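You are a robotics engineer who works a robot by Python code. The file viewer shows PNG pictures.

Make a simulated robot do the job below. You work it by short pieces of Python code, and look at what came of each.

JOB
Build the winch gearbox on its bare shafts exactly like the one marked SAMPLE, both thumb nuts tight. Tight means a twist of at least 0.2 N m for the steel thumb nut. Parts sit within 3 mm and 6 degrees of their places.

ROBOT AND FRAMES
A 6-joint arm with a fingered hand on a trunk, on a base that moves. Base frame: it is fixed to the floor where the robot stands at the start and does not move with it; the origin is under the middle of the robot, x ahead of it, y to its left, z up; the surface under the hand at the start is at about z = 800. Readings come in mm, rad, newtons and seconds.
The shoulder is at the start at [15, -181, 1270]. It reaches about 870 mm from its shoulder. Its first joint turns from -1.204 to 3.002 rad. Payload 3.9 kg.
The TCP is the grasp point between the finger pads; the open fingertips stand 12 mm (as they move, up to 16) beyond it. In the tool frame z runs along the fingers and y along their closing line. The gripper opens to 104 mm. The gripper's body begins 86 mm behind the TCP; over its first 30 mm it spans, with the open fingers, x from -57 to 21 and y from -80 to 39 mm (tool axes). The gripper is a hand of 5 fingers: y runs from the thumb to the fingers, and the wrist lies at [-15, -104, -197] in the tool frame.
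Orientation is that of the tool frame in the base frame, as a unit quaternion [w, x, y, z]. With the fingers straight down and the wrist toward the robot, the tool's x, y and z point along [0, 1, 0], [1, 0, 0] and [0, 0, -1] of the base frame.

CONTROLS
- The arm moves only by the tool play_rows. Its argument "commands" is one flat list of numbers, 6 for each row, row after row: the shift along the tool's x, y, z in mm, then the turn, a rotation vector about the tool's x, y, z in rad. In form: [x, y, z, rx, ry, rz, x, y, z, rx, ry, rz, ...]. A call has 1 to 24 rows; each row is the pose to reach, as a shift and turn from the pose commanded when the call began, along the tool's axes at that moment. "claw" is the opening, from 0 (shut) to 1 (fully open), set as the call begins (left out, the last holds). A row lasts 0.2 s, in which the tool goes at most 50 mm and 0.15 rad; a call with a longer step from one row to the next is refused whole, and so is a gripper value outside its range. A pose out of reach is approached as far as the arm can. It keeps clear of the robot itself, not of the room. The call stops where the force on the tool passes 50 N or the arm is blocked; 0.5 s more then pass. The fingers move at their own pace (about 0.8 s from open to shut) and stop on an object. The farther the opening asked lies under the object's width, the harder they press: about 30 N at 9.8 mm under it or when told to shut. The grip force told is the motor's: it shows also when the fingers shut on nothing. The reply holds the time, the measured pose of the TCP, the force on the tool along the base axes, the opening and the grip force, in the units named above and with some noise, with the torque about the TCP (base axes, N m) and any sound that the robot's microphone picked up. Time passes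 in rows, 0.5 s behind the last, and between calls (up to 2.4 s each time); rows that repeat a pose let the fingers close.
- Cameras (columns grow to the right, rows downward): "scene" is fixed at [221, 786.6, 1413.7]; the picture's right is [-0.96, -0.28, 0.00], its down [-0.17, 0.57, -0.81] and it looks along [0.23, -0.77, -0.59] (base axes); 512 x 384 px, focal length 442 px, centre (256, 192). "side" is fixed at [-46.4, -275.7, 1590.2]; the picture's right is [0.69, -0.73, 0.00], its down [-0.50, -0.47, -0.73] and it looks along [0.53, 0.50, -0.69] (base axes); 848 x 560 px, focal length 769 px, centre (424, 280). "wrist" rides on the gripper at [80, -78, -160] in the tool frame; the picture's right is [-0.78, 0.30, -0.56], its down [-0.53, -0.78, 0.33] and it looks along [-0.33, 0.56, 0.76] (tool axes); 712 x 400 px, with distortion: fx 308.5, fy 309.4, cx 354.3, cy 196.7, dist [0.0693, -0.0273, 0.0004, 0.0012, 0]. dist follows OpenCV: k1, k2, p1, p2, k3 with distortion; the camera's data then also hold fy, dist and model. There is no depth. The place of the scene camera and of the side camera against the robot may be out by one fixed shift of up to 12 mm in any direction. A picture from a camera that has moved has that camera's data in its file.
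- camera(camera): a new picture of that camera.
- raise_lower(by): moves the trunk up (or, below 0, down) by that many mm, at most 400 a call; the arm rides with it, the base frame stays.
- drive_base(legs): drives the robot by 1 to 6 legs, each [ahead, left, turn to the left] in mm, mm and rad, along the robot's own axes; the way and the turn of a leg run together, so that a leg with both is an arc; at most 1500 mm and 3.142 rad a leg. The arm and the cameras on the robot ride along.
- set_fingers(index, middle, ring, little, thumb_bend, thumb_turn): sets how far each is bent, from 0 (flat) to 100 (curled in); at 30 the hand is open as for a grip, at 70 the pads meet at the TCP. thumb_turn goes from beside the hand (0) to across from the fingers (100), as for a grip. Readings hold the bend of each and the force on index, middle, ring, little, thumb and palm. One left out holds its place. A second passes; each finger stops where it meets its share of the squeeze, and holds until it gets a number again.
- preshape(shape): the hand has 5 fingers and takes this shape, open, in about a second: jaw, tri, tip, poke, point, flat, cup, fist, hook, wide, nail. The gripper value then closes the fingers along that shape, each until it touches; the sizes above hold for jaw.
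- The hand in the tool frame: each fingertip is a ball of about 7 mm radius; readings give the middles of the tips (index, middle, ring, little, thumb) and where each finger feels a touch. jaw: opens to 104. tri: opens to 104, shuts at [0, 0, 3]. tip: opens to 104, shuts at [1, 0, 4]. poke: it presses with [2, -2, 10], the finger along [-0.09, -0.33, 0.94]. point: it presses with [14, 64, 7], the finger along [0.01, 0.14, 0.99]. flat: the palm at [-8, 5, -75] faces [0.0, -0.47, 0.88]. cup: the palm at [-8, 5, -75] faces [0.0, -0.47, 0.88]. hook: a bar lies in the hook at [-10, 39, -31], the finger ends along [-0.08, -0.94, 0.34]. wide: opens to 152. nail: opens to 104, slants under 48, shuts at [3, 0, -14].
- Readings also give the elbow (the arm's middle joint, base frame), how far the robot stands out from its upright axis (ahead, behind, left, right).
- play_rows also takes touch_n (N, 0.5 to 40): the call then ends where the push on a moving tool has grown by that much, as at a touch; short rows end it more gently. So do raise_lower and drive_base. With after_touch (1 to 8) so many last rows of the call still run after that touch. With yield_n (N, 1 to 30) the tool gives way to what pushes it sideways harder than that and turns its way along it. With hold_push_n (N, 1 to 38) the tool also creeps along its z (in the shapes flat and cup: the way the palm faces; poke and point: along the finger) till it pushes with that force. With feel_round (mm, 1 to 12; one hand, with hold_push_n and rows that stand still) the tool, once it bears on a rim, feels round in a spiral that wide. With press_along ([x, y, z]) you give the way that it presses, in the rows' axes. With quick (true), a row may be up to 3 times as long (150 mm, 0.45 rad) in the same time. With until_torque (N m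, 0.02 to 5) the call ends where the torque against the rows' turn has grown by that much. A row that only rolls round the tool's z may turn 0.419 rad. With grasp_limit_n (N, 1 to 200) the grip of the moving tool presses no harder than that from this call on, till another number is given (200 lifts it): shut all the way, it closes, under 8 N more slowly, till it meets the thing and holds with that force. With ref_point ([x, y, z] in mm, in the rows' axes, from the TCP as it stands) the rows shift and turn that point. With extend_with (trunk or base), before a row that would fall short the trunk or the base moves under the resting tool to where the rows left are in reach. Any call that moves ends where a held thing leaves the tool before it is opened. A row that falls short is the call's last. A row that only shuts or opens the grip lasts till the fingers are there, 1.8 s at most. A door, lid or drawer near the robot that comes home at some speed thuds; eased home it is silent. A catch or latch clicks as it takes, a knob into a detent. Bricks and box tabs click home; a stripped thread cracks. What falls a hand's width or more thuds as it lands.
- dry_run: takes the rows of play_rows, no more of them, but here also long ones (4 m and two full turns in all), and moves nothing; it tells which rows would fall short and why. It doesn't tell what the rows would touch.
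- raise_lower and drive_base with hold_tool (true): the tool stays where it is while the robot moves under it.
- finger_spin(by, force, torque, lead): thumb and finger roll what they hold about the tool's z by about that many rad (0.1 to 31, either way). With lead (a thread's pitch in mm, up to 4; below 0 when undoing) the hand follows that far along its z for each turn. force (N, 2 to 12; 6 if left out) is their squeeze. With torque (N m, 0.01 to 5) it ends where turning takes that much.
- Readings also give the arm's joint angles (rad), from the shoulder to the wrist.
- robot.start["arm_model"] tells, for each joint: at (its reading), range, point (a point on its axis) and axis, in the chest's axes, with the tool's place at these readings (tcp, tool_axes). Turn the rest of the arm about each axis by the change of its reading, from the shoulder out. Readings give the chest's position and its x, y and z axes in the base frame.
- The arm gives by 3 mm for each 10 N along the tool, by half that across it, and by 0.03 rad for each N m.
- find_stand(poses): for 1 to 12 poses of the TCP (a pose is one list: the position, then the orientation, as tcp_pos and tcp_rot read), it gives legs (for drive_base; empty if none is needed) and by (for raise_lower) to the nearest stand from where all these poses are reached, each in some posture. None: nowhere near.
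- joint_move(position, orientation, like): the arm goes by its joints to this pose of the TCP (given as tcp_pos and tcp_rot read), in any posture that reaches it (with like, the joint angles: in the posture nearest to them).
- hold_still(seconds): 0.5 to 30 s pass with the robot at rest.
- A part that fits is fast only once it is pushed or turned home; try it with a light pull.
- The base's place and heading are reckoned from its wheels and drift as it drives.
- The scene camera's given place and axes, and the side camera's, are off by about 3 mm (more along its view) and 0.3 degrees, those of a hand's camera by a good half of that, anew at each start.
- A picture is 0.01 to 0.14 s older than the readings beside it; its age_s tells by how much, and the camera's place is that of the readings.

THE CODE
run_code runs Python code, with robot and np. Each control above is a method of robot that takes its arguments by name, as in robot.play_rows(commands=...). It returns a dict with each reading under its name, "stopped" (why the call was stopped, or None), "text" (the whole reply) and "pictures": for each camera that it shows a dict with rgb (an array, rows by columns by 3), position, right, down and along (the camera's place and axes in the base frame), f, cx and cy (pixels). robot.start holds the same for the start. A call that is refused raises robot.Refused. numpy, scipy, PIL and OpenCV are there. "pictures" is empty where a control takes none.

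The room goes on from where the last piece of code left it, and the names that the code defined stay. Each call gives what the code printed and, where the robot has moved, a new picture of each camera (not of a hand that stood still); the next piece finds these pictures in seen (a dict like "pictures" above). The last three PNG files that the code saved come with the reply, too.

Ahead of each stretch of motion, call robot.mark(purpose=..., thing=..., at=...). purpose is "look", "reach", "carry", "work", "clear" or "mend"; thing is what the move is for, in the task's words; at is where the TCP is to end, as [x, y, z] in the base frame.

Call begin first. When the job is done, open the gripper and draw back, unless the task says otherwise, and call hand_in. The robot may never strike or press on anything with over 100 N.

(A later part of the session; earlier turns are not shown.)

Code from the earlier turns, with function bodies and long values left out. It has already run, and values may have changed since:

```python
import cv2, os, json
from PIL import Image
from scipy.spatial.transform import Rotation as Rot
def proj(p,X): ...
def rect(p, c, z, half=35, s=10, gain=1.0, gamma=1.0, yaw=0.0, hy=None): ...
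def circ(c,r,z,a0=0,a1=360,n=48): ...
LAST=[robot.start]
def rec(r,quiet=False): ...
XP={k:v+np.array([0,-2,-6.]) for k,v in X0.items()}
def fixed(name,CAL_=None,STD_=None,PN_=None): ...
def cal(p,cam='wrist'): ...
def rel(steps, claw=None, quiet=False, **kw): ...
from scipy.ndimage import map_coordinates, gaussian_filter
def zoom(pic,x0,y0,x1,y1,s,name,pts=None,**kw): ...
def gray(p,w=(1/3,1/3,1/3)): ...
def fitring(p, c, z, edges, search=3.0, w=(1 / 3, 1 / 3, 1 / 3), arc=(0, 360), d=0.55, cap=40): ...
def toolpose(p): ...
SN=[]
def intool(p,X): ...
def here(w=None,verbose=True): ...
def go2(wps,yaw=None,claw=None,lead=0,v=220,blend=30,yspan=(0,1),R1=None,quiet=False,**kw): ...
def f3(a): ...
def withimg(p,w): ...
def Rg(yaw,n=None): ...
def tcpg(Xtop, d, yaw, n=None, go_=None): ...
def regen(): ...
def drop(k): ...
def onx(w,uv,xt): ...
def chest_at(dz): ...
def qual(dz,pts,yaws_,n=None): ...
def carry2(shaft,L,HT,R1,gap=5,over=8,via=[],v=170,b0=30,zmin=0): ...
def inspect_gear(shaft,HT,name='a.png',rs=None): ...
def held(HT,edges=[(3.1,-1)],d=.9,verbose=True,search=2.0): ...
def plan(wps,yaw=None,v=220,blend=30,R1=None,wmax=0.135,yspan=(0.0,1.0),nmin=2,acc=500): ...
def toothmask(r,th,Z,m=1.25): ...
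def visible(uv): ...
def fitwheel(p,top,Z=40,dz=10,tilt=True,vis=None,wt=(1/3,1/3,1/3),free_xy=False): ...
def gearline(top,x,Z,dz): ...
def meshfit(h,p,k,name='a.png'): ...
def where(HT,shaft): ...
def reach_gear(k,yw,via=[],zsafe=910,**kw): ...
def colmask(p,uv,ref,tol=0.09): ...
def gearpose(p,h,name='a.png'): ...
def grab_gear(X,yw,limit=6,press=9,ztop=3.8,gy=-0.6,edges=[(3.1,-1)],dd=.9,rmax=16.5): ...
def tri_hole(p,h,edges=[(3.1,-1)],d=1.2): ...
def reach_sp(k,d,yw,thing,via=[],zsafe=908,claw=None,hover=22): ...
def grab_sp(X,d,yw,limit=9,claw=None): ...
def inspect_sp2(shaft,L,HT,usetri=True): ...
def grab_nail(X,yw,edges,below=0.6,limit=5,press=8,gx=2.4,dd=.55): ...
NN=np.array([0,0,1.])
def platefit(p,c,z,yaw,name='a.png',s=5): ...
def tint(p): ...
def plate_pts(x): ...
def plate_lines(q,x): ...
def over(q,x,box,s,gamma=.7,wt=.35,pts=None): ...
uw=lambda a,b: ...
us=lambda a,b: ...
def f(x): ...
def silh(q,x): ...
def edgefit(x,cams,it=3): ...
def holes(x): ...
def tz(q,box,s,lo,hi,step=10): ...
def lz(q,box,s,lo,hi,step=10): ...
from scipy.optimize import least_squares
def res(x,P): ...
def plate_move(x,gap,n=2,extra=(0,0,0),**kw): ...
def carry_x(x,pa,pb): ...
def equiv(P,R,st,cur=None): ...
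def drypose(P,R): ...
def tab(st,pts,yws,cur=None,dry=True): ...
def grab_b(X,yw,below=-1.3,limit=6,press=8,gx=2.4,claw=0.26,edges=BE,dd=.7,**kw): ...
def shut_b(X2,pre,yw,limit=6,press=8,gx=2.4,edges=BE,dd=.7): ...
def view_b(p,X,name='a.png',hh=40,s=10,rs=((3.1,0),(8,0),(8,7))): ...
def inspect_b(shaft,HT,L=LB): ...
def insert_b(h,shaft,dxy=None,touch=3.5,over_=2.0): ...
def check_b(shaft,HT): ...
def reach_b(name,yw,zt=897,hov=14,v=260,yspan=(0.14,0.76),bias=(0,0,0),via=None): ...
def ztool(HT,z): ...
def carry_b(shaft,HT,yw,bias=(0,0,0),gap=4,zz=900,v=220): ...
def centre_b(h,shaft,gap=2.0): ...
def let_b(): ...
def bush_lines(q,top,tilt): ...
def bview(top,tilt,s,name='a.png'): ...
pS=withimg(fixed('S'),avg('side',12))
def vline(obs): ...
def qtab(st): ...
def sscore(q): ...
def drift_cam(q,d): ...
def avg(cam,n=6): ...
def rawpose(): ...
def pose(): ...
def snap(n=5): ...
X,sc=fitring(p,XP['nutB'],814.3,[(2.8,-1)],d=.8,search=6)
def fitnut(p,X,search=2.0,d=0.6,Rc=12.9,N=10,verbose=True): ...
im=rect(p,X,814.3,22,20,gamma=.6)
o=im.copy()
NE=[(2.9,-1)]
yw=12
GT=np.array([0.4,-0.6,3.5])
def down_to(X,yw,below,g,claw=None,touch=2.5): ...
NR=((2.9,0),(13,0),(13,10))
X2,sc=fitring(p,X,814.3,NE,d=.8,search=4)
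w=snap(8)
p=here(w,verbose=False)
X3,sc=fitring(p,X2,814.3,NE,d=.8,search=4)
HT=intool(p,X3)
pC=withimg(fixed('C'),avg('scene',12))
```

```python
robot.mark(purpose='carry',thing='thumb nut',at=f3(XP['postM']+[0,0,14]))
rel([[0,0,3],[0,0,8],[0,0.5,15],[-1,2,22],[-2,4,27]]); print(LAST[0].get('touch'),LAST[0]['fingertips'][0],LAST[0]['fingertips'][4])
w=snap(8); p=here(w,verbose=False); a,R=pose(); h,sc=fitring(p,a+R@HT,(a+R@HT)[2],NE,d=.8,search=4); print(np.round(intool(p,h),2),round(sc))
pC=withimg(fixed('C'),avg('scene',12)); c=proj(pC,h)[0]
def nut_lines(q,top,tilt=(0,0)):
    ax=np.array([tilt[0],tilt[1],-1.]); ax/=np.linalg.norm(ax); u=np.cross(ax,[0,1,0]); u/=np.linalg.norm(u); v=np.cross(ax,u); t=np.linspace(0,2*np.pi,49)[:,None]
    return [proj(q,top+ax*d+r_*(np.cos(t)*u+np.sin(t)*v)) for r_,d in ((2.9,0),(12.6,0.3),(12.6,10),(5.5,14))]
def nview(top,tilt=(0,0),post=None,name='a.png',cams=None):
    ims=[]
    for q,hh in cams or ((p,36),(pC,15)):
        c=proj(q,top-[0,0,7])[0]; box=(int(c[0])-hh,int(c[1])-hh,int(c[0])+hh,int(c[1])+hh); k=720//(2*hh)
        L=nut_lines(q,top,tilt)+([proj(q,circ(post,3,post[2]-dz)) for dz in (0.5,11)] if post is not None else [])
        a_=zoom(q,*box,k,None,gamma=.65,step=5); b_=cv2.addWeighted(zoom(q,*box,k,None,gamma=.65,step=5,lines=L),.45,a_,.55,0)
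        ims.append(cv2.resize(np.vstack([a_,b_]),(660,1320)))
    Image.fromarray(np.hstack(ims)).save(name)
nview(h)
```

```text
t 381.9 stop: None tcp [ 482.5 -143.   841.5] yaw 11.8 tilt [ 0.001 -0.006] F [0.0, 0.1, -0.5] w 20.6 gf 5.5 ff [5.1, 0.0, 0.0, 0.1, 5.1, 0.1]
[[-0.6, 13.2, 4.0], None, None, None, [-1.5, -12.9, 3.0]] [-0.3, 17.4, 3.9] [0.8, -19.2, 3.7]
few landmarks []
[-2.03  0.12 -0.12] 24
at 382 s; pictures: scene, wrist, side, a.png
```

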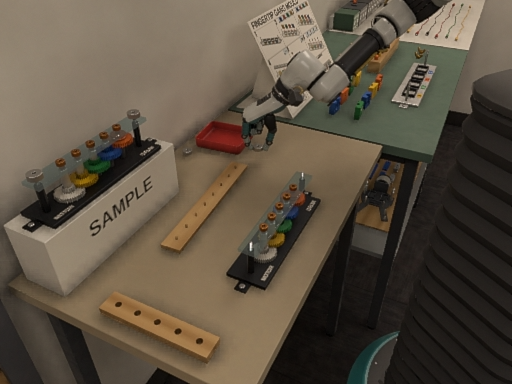

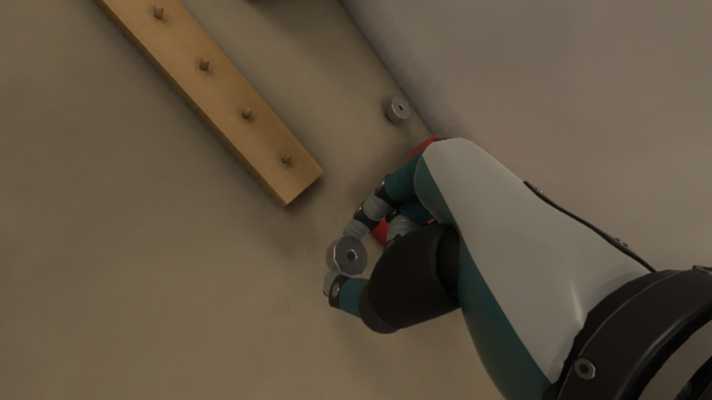

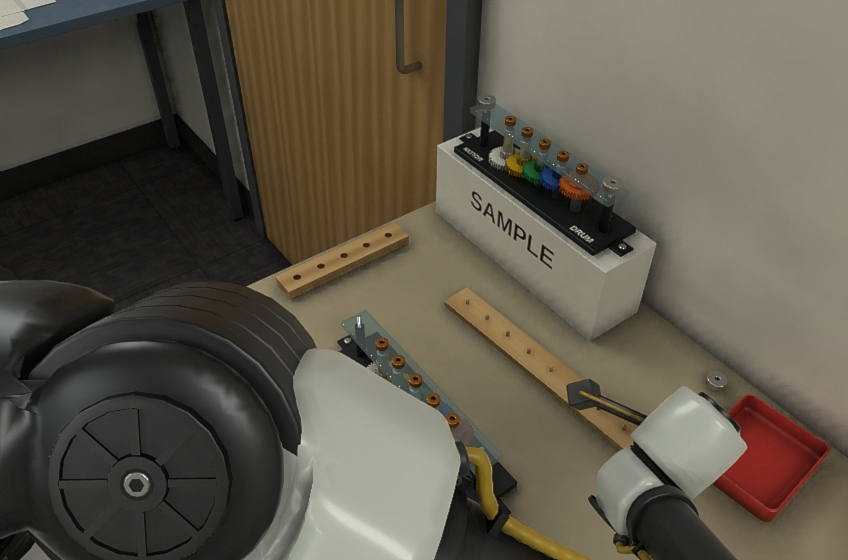

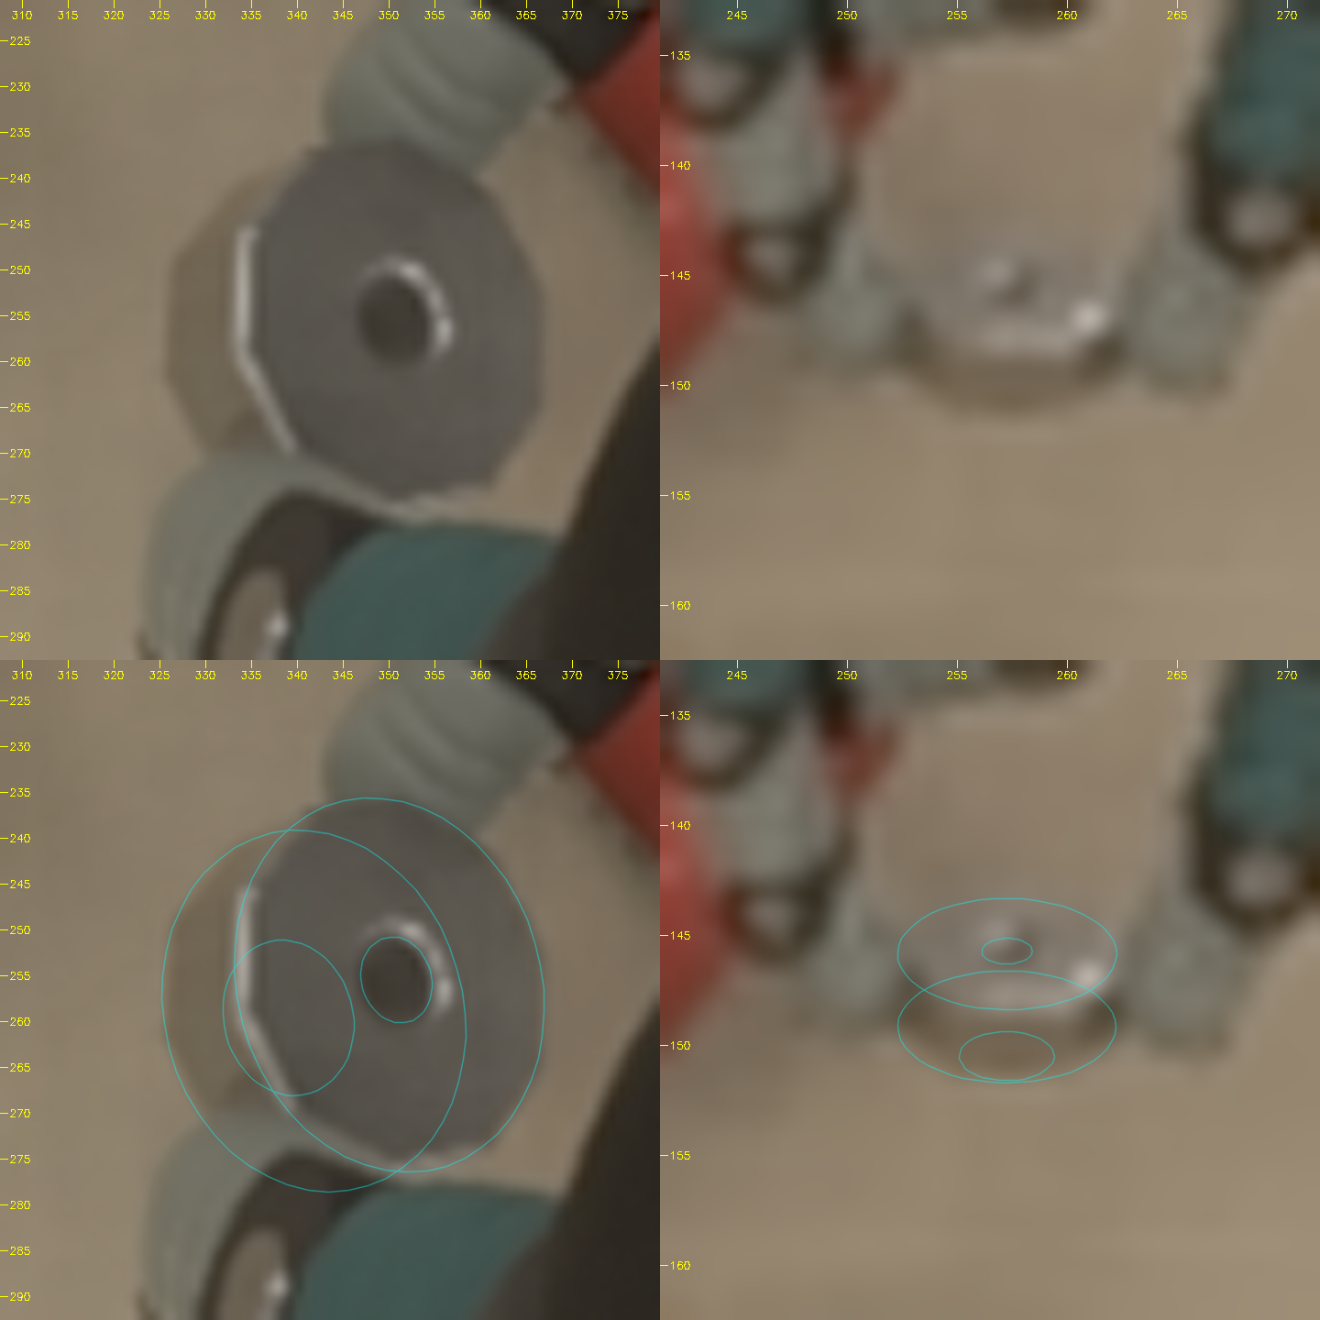

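```python
HT=intool(p,h); LN=14; yw=74; R1=Rg(yw,NN); s=XP['postM']; t=s+[0,0,LN+5]-R1@HT
go2([[462,-60,880],[438,70,913],[t[0],t[1],913],t],R1=R1,v=200,blend=[40,50,8],yspan=(0.3,0.92))
def inspect_n(post,HT,name='a.png'):
    global p,pC,pS
    s=XP[post]; w=snap(10); p=here(w); a,R=pose(); X=a+R@HT; h,sc_=fitring(p,X,X[2],NE,d=.8,search=4)
    print('in tool',np.round(intool(p,h),2),round(sc_),'to go',np.round(s+[0,0,LN]-h,2),'tilt',np.round(R[:2,2],3),LAST[0]['fingertips'][0],LAST[0]['fingertips'][4],LAST[0].get('touch'))
    pC=withimg(fixed('C'),avg('scene',16)); pS=withimg(fixed('S'),avg('side',10)); nview(h,post=s,name=name,cams=((p,36),(pC,15),(pS,20))); return h
h=inspect_n('postM',HT)
```

```text
t 386.5 stop: None tcp [384.8 244.  904.3] yaw 73.7 tilt [-0.006  0.003] F [0.1, 0.7, -0.5] w 20.4 gf 5.0 ff [4.4, 0.1, 0.0, 0.0, 4.4, 0.1]
locate 6 rms 0.14 [] [-0.3  0.1  0.3 -1.1  1.   0.7]
in tool [-5.82 -0.39 -0.15] 25 to go [-2.73  2.21 -6.05] tilt [-0.005  0.003] [-0.7, 15.4, 3.6] [-0.6, -17.0, 1.2] [[-1.6, 11.2, 4.9], None, None, None, [-1.0, -11.7, 3.2]]
at 386 s; pictures: scene, wrist, side, a.png
```

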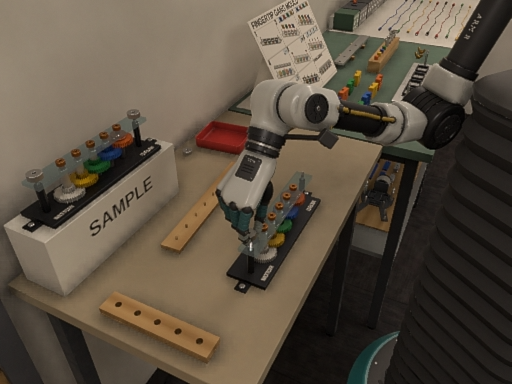

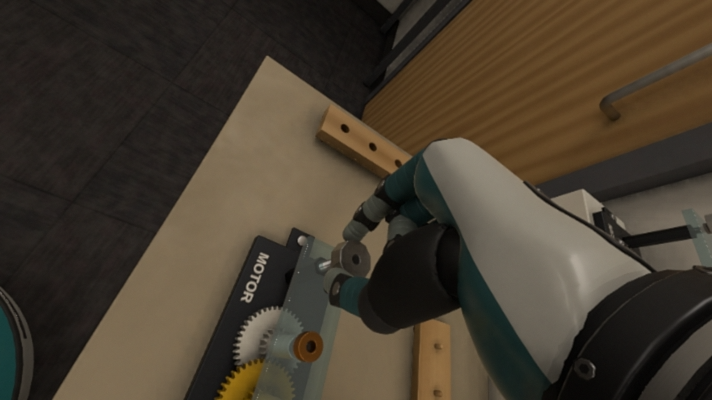

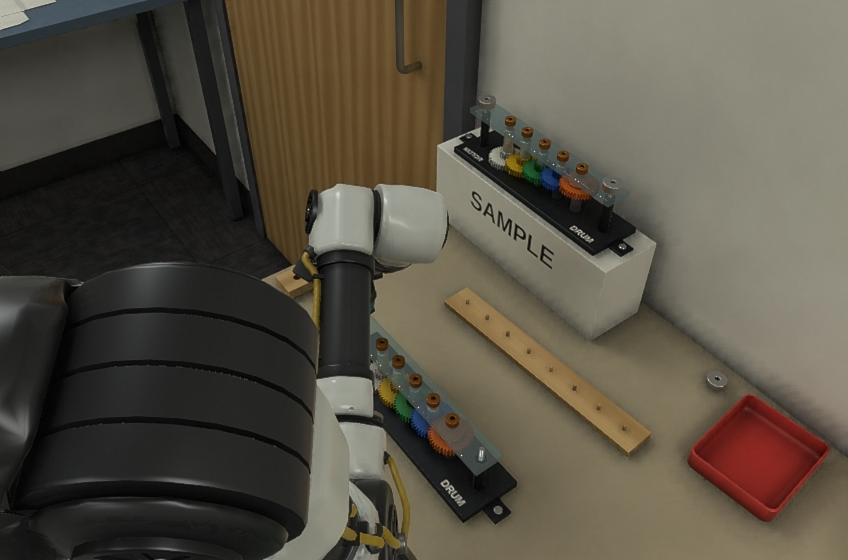

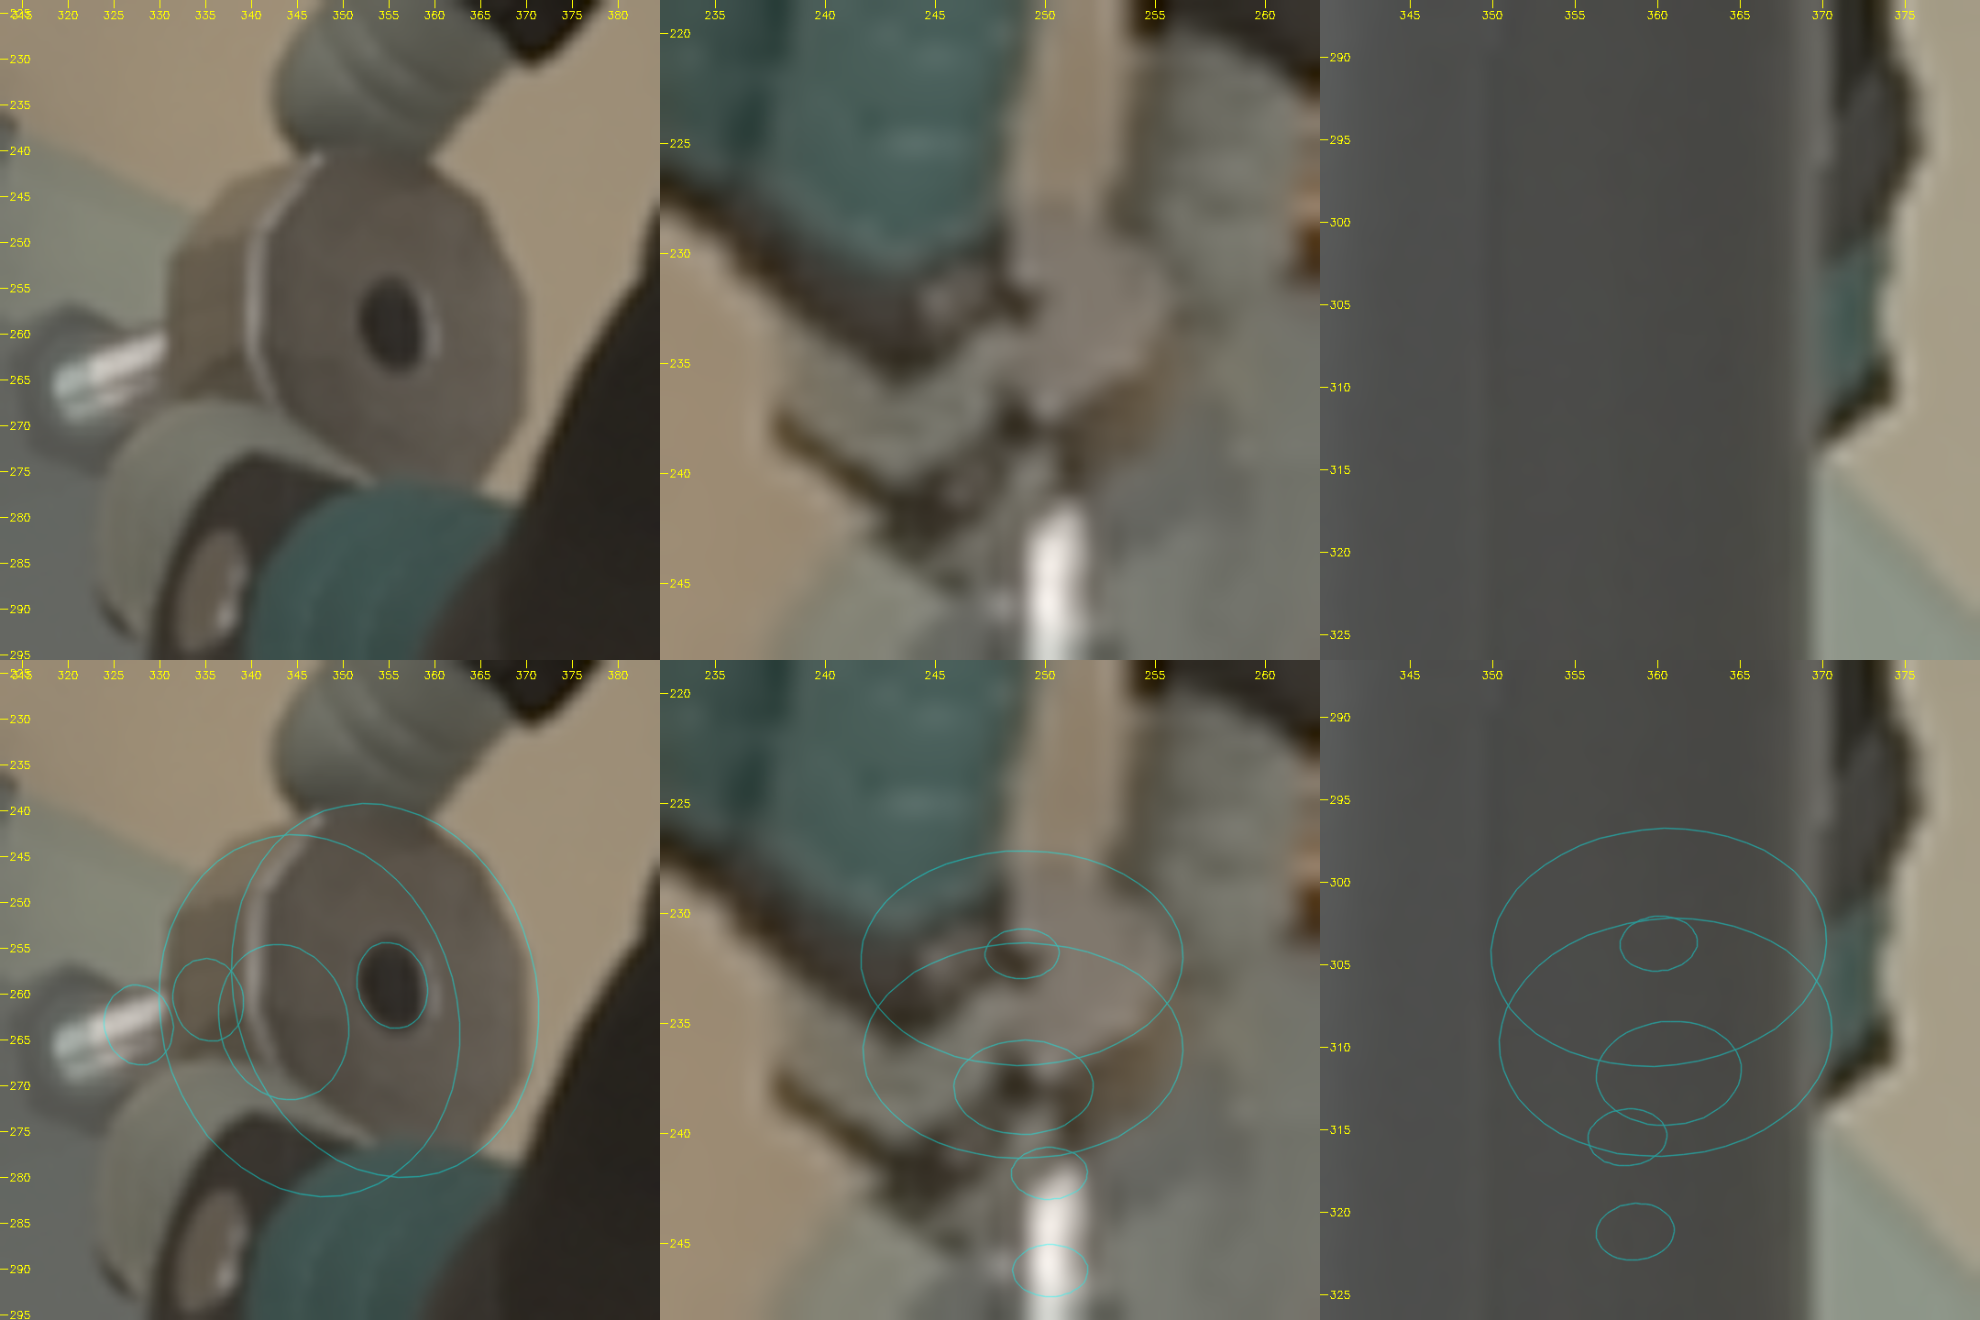

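```python
Image.fromarray(np.hstack([lz(p,(325,235,380,285),20,50,160,step=5),zoom(pC,236,222,261,247,40,None,gamma=.7,step=5)])).save('a.png')
pb=cal(SN[-2]); Image.fromarray(lz(pb,(322,232,377,282),20,50,160,step=5)).save('b.png')
```

```text
at 386 s; pictures: b.png
```

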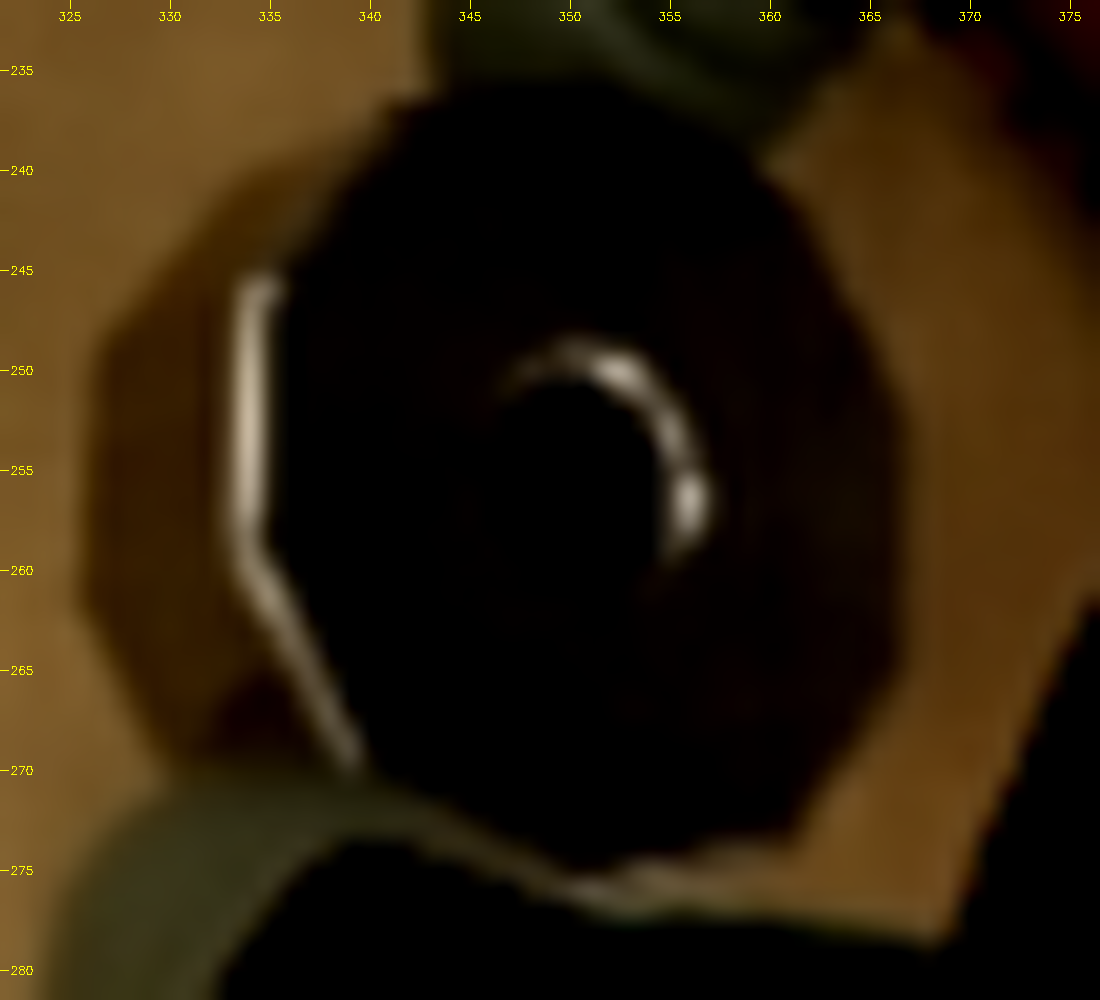

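```python
Image.fromarray(lz(p,(325,235,380,285),22,25,140,step=5)).save('a.png')
Image.fromarray(lz(pb,(322,232,377,282),22,20,130,step=5)).save('b.png')
Image.fromarray(lz(pC,(236,222,261,247),40,20,150,step=5)).save('c.png')
```

```text
at 386 s; pictures: a.png, b.png, c.png
```

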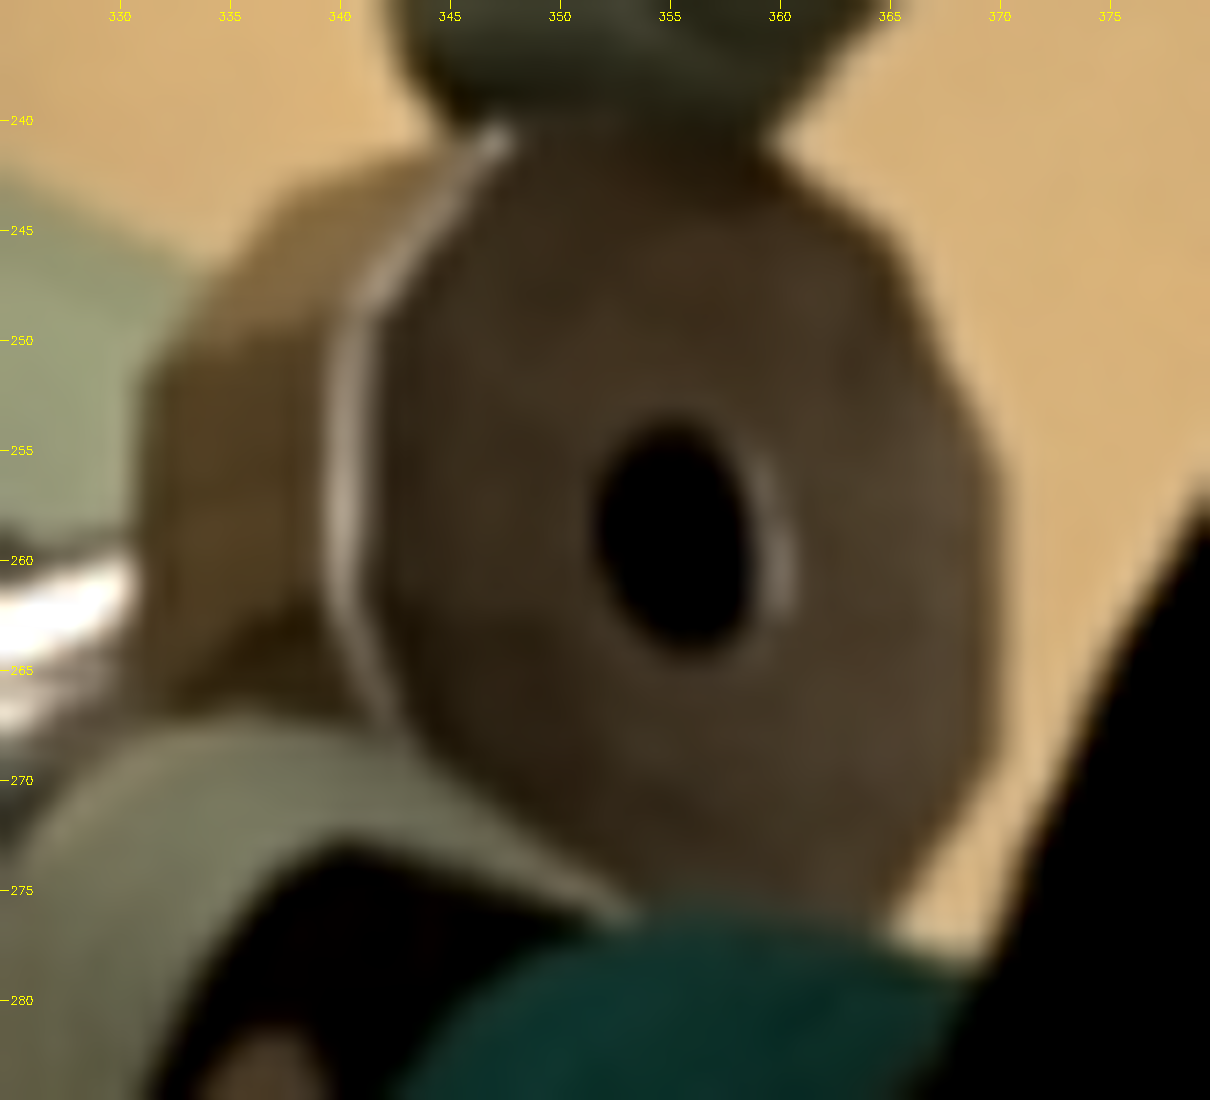

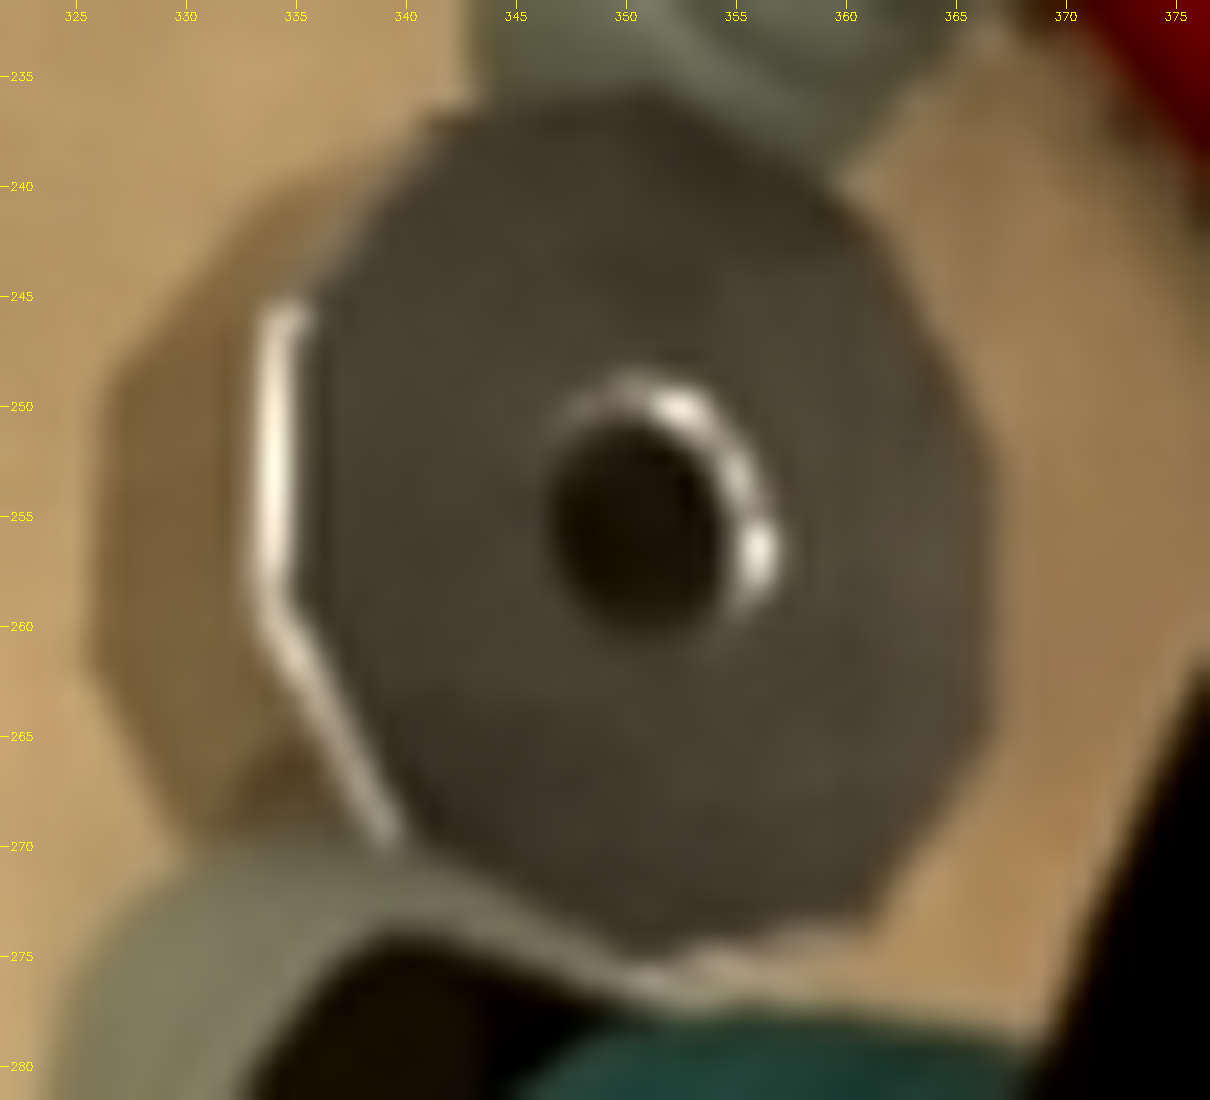

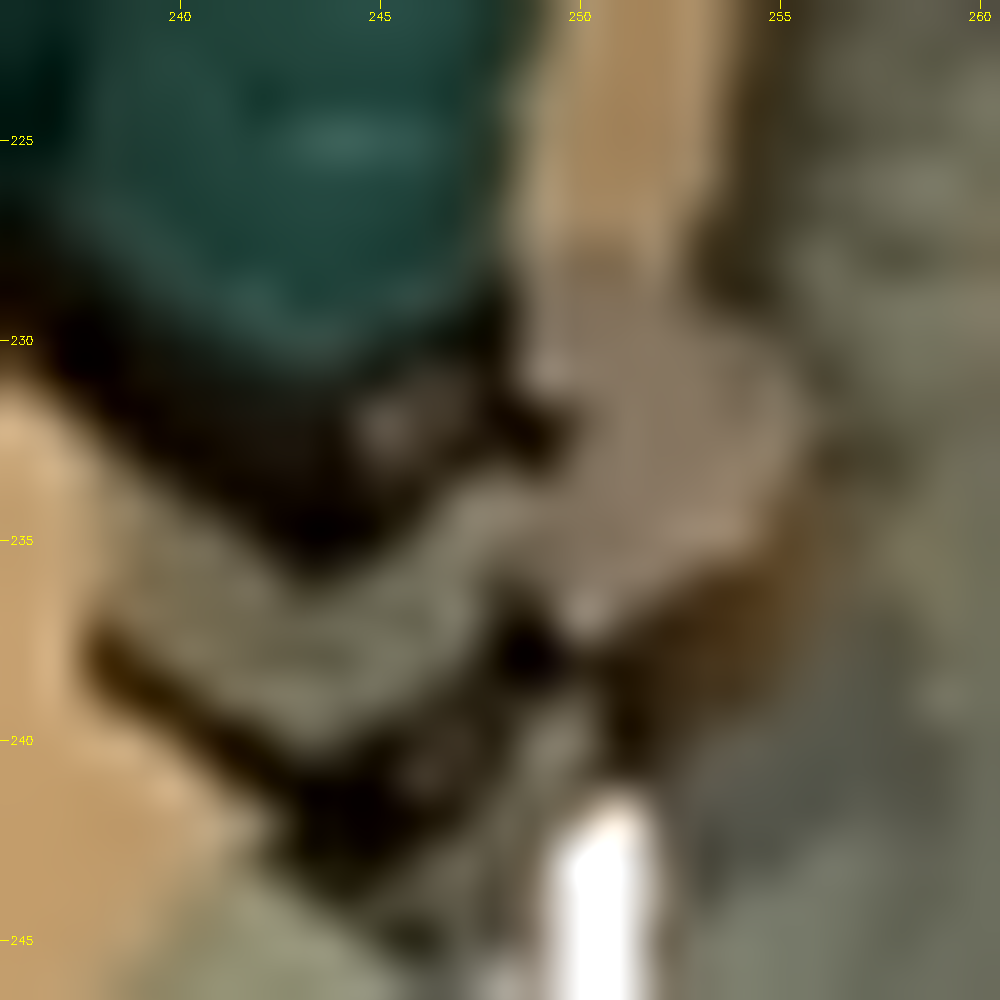

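```python
def nutmodel(x,Rr,H):
    Rm=Rot.from_rotvec([x[3],x[4],0]).as_matrix()
    def P(k,lv):
        if k is None: return x[:3]+Rm@[0,0,-lv]
        a=x[5]-k*2*np.pi/10; return x[:3]+Rm@[Rr*np.cos(a),Rr*np.sin(a),-(0.4+lv*H)]
    return P,Rm
def nutfit(obs,x0,Rr=None,H=None,prior=None):
    def f(y):
        P,Rm=nutmodel(y[:6],Rr or y[6],H or y[7]); r=[(proj(q,P(k,lv))[0]-uv)*wt for q,k,lv,uv,wt in obs]
        return np.r_[np.concatenate(r),prior(y) if prior else []]
    best=min((least_squares(f,np.r_[x0,0,0,a,13,10],x_scale=[1,1,1,.05,.05,.05,1,1]) for a in np.arange(0,6.28,0.7)),key=lambda s_:s_.cost); return best
B_=[(0,0,(341.2,236.7)),(1,0,(351.2,235.7)),(2,0,(361.2,241.3)),(3,0,(367,252.6)),(4,0,(366.8,265)),(5,0,(361,273.8)),(6,0,(350.5,276)),(8,0,(333.6,259.3)),(9,0,(334.2,245.8)),(0,1,(332.8,240.3)),(9,1,(326.2,249.3)),(8,1,(325.3,261.5)),(None,0,(350.5,255.6))]
ab,Rb=toolpose(pb); hb=ab+Rb@HT
fb=nutfit([(pb,k,lv,np.array(uv),1) for k,lv,uv in B_],hb,prior=lambda y:[(y[2]-hb[2])*2]); print(np.round(fb.x,3),np.round(intool(pb,fb.x[:3]),2),np.round(np.abs(fb.fun).max(),2))
NRr,NH=fb.x[6],fb.x[7]
A_=[(0,0,(347,240.3)),(2,0,(365,245)),(3,0,(370.2,256.3)),(4,0,(370,269)),(8,0,(339.9,262)),(9,0,(340.3,248.8)),(0,1,(337.7,243.0)),(9,1,(331.1,251.7)),(8,1,(330.5,264.5)),(None,0,(355.2,259.1))]
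fa=nutfit([(p,k,lv,np.array(uv),1) for k,lv,uv in A_]+[(pC,None,0,np.array([248.7,232.2]),2)],h,NRr,NH); xa=fa.x[:6]; print(np.round(xa,3),np.round(intool(p,xa[:3]),2),np.round(fa.fun,1))
P,Rm=nutmodel(xa,NRr,NH); ax=Rm[:,2]; print('axis',np.round(ax,3),'in tool',np.round(-ax@pose()[1],3),'foot - post',np.round(P(None,14)-XP['postM'],2))
nview(xa[:3],(-ax[0]/ax[2],-ax[1]/ax[2]),XP['postM'])
```

```text
[ 4.84608e+02 -1.39599e+02  8.41321e+02 -4.00000e-03 -1.00000e-03
  7.45600e+00  1.28910e+01  1.00940e+01] [-2.27  0.31 -0.12] 0.69
[3.90066e+02 2.48119e+02 9.03246e+02 1.60000e-02 1.03000e-01 2.23700e+00] [-6.51  0.09  0.31] [ 0.  -0.   0.1  0.2  0.   0.  -0.1 -0.3 -0.3  0.   0.1  0.1 -0.2  0.2
 -0.2 -0.  -0.6 -0.2  0.8 -0.2 -0.5 -0.3]
axis [ 0.103 -0.016  0.995] in tool [ 0.097 -0.014  0.995] foot - post [ 2.09 -1.72  5.67]
at 386 s; pictures: a.png
```

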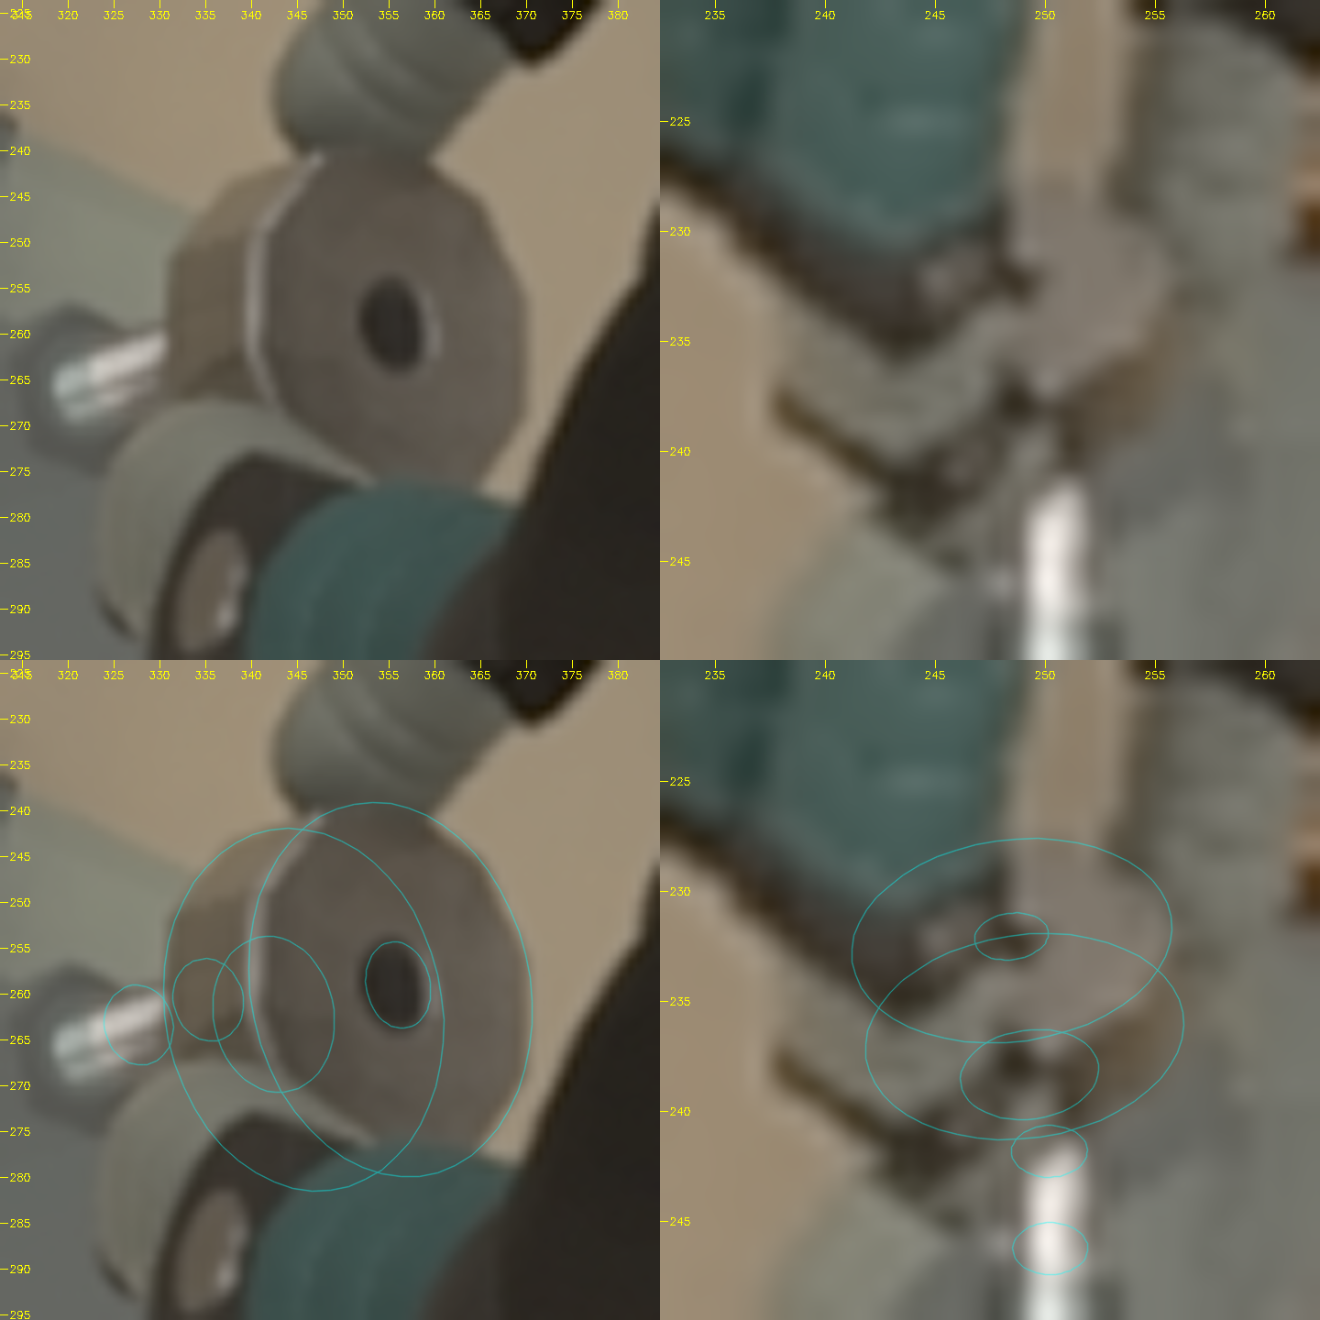

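```python
def align_rows(foot,axis,tip,gap,n=2):
    p0,R0=pose(); ax=np.array(axis,float); c=np.cross(ax,[0,0,1.]); rv=c/max(np.linalg.norm(c),1e-9)*np.arcsin(np.linalg.norm(c)); Rc=Rot.from_rotvec(rv).as_matrix()
    p1=np.array(tip)+[0,0,gap]+Rc@(p0-foot)
    return [float(a) for i in range(n) for a in np.r_[(p1-p0)@R0*(i+1)/n,rv@R0*(i+1)/n]]
cmd=align_rows(P(None,14),ax,XP['postM'],2.5); print(np.round(cmd,3)); p_prev=p
HT=intool(p,xa[:3]); AXT=ax@pose()[1]
rec(robot.play_rows(commands=cmd))
h=inspect_n('postM',HT)
Image.fromarray(lz(p,(325,235,380,285),22,25,140,step=5)).save('b.png')
```

```text
[ 1.955  0.436  1.897 -0.007 -0.052 -0.     3.911  0.873  3.793 -0.013
 -0.103 -0.   ]
t 387.2 stop: None tcp [381.8 247.1 898.1] yaw 73.7 tilt [ 0.097 -0.01 ] F [-0.5, -0.4, 0.0] w 20.4 gf 5.6 ff [4.3, 0.0, 0.1, 0.0, 4.3, 0.0]
locate 6 rms 0.22 [] [-0.4 -0.7  0.6 -0.2  2.1  0.5]
in tool [-6.14 -0.23  0.27] 25 to go [ 0.32 -0.83 -3.34] tilt [ 0.098 -0.009] [-0.7, 15.4, 3.6] [-0.6, -17.0, 1.2] [[-0.9, 10.7, 4.2], None, None, None, [-0.9, -11.6, 2.9]]
at 387 s; pictures: scene, wrist, side, a.png, b.png
```

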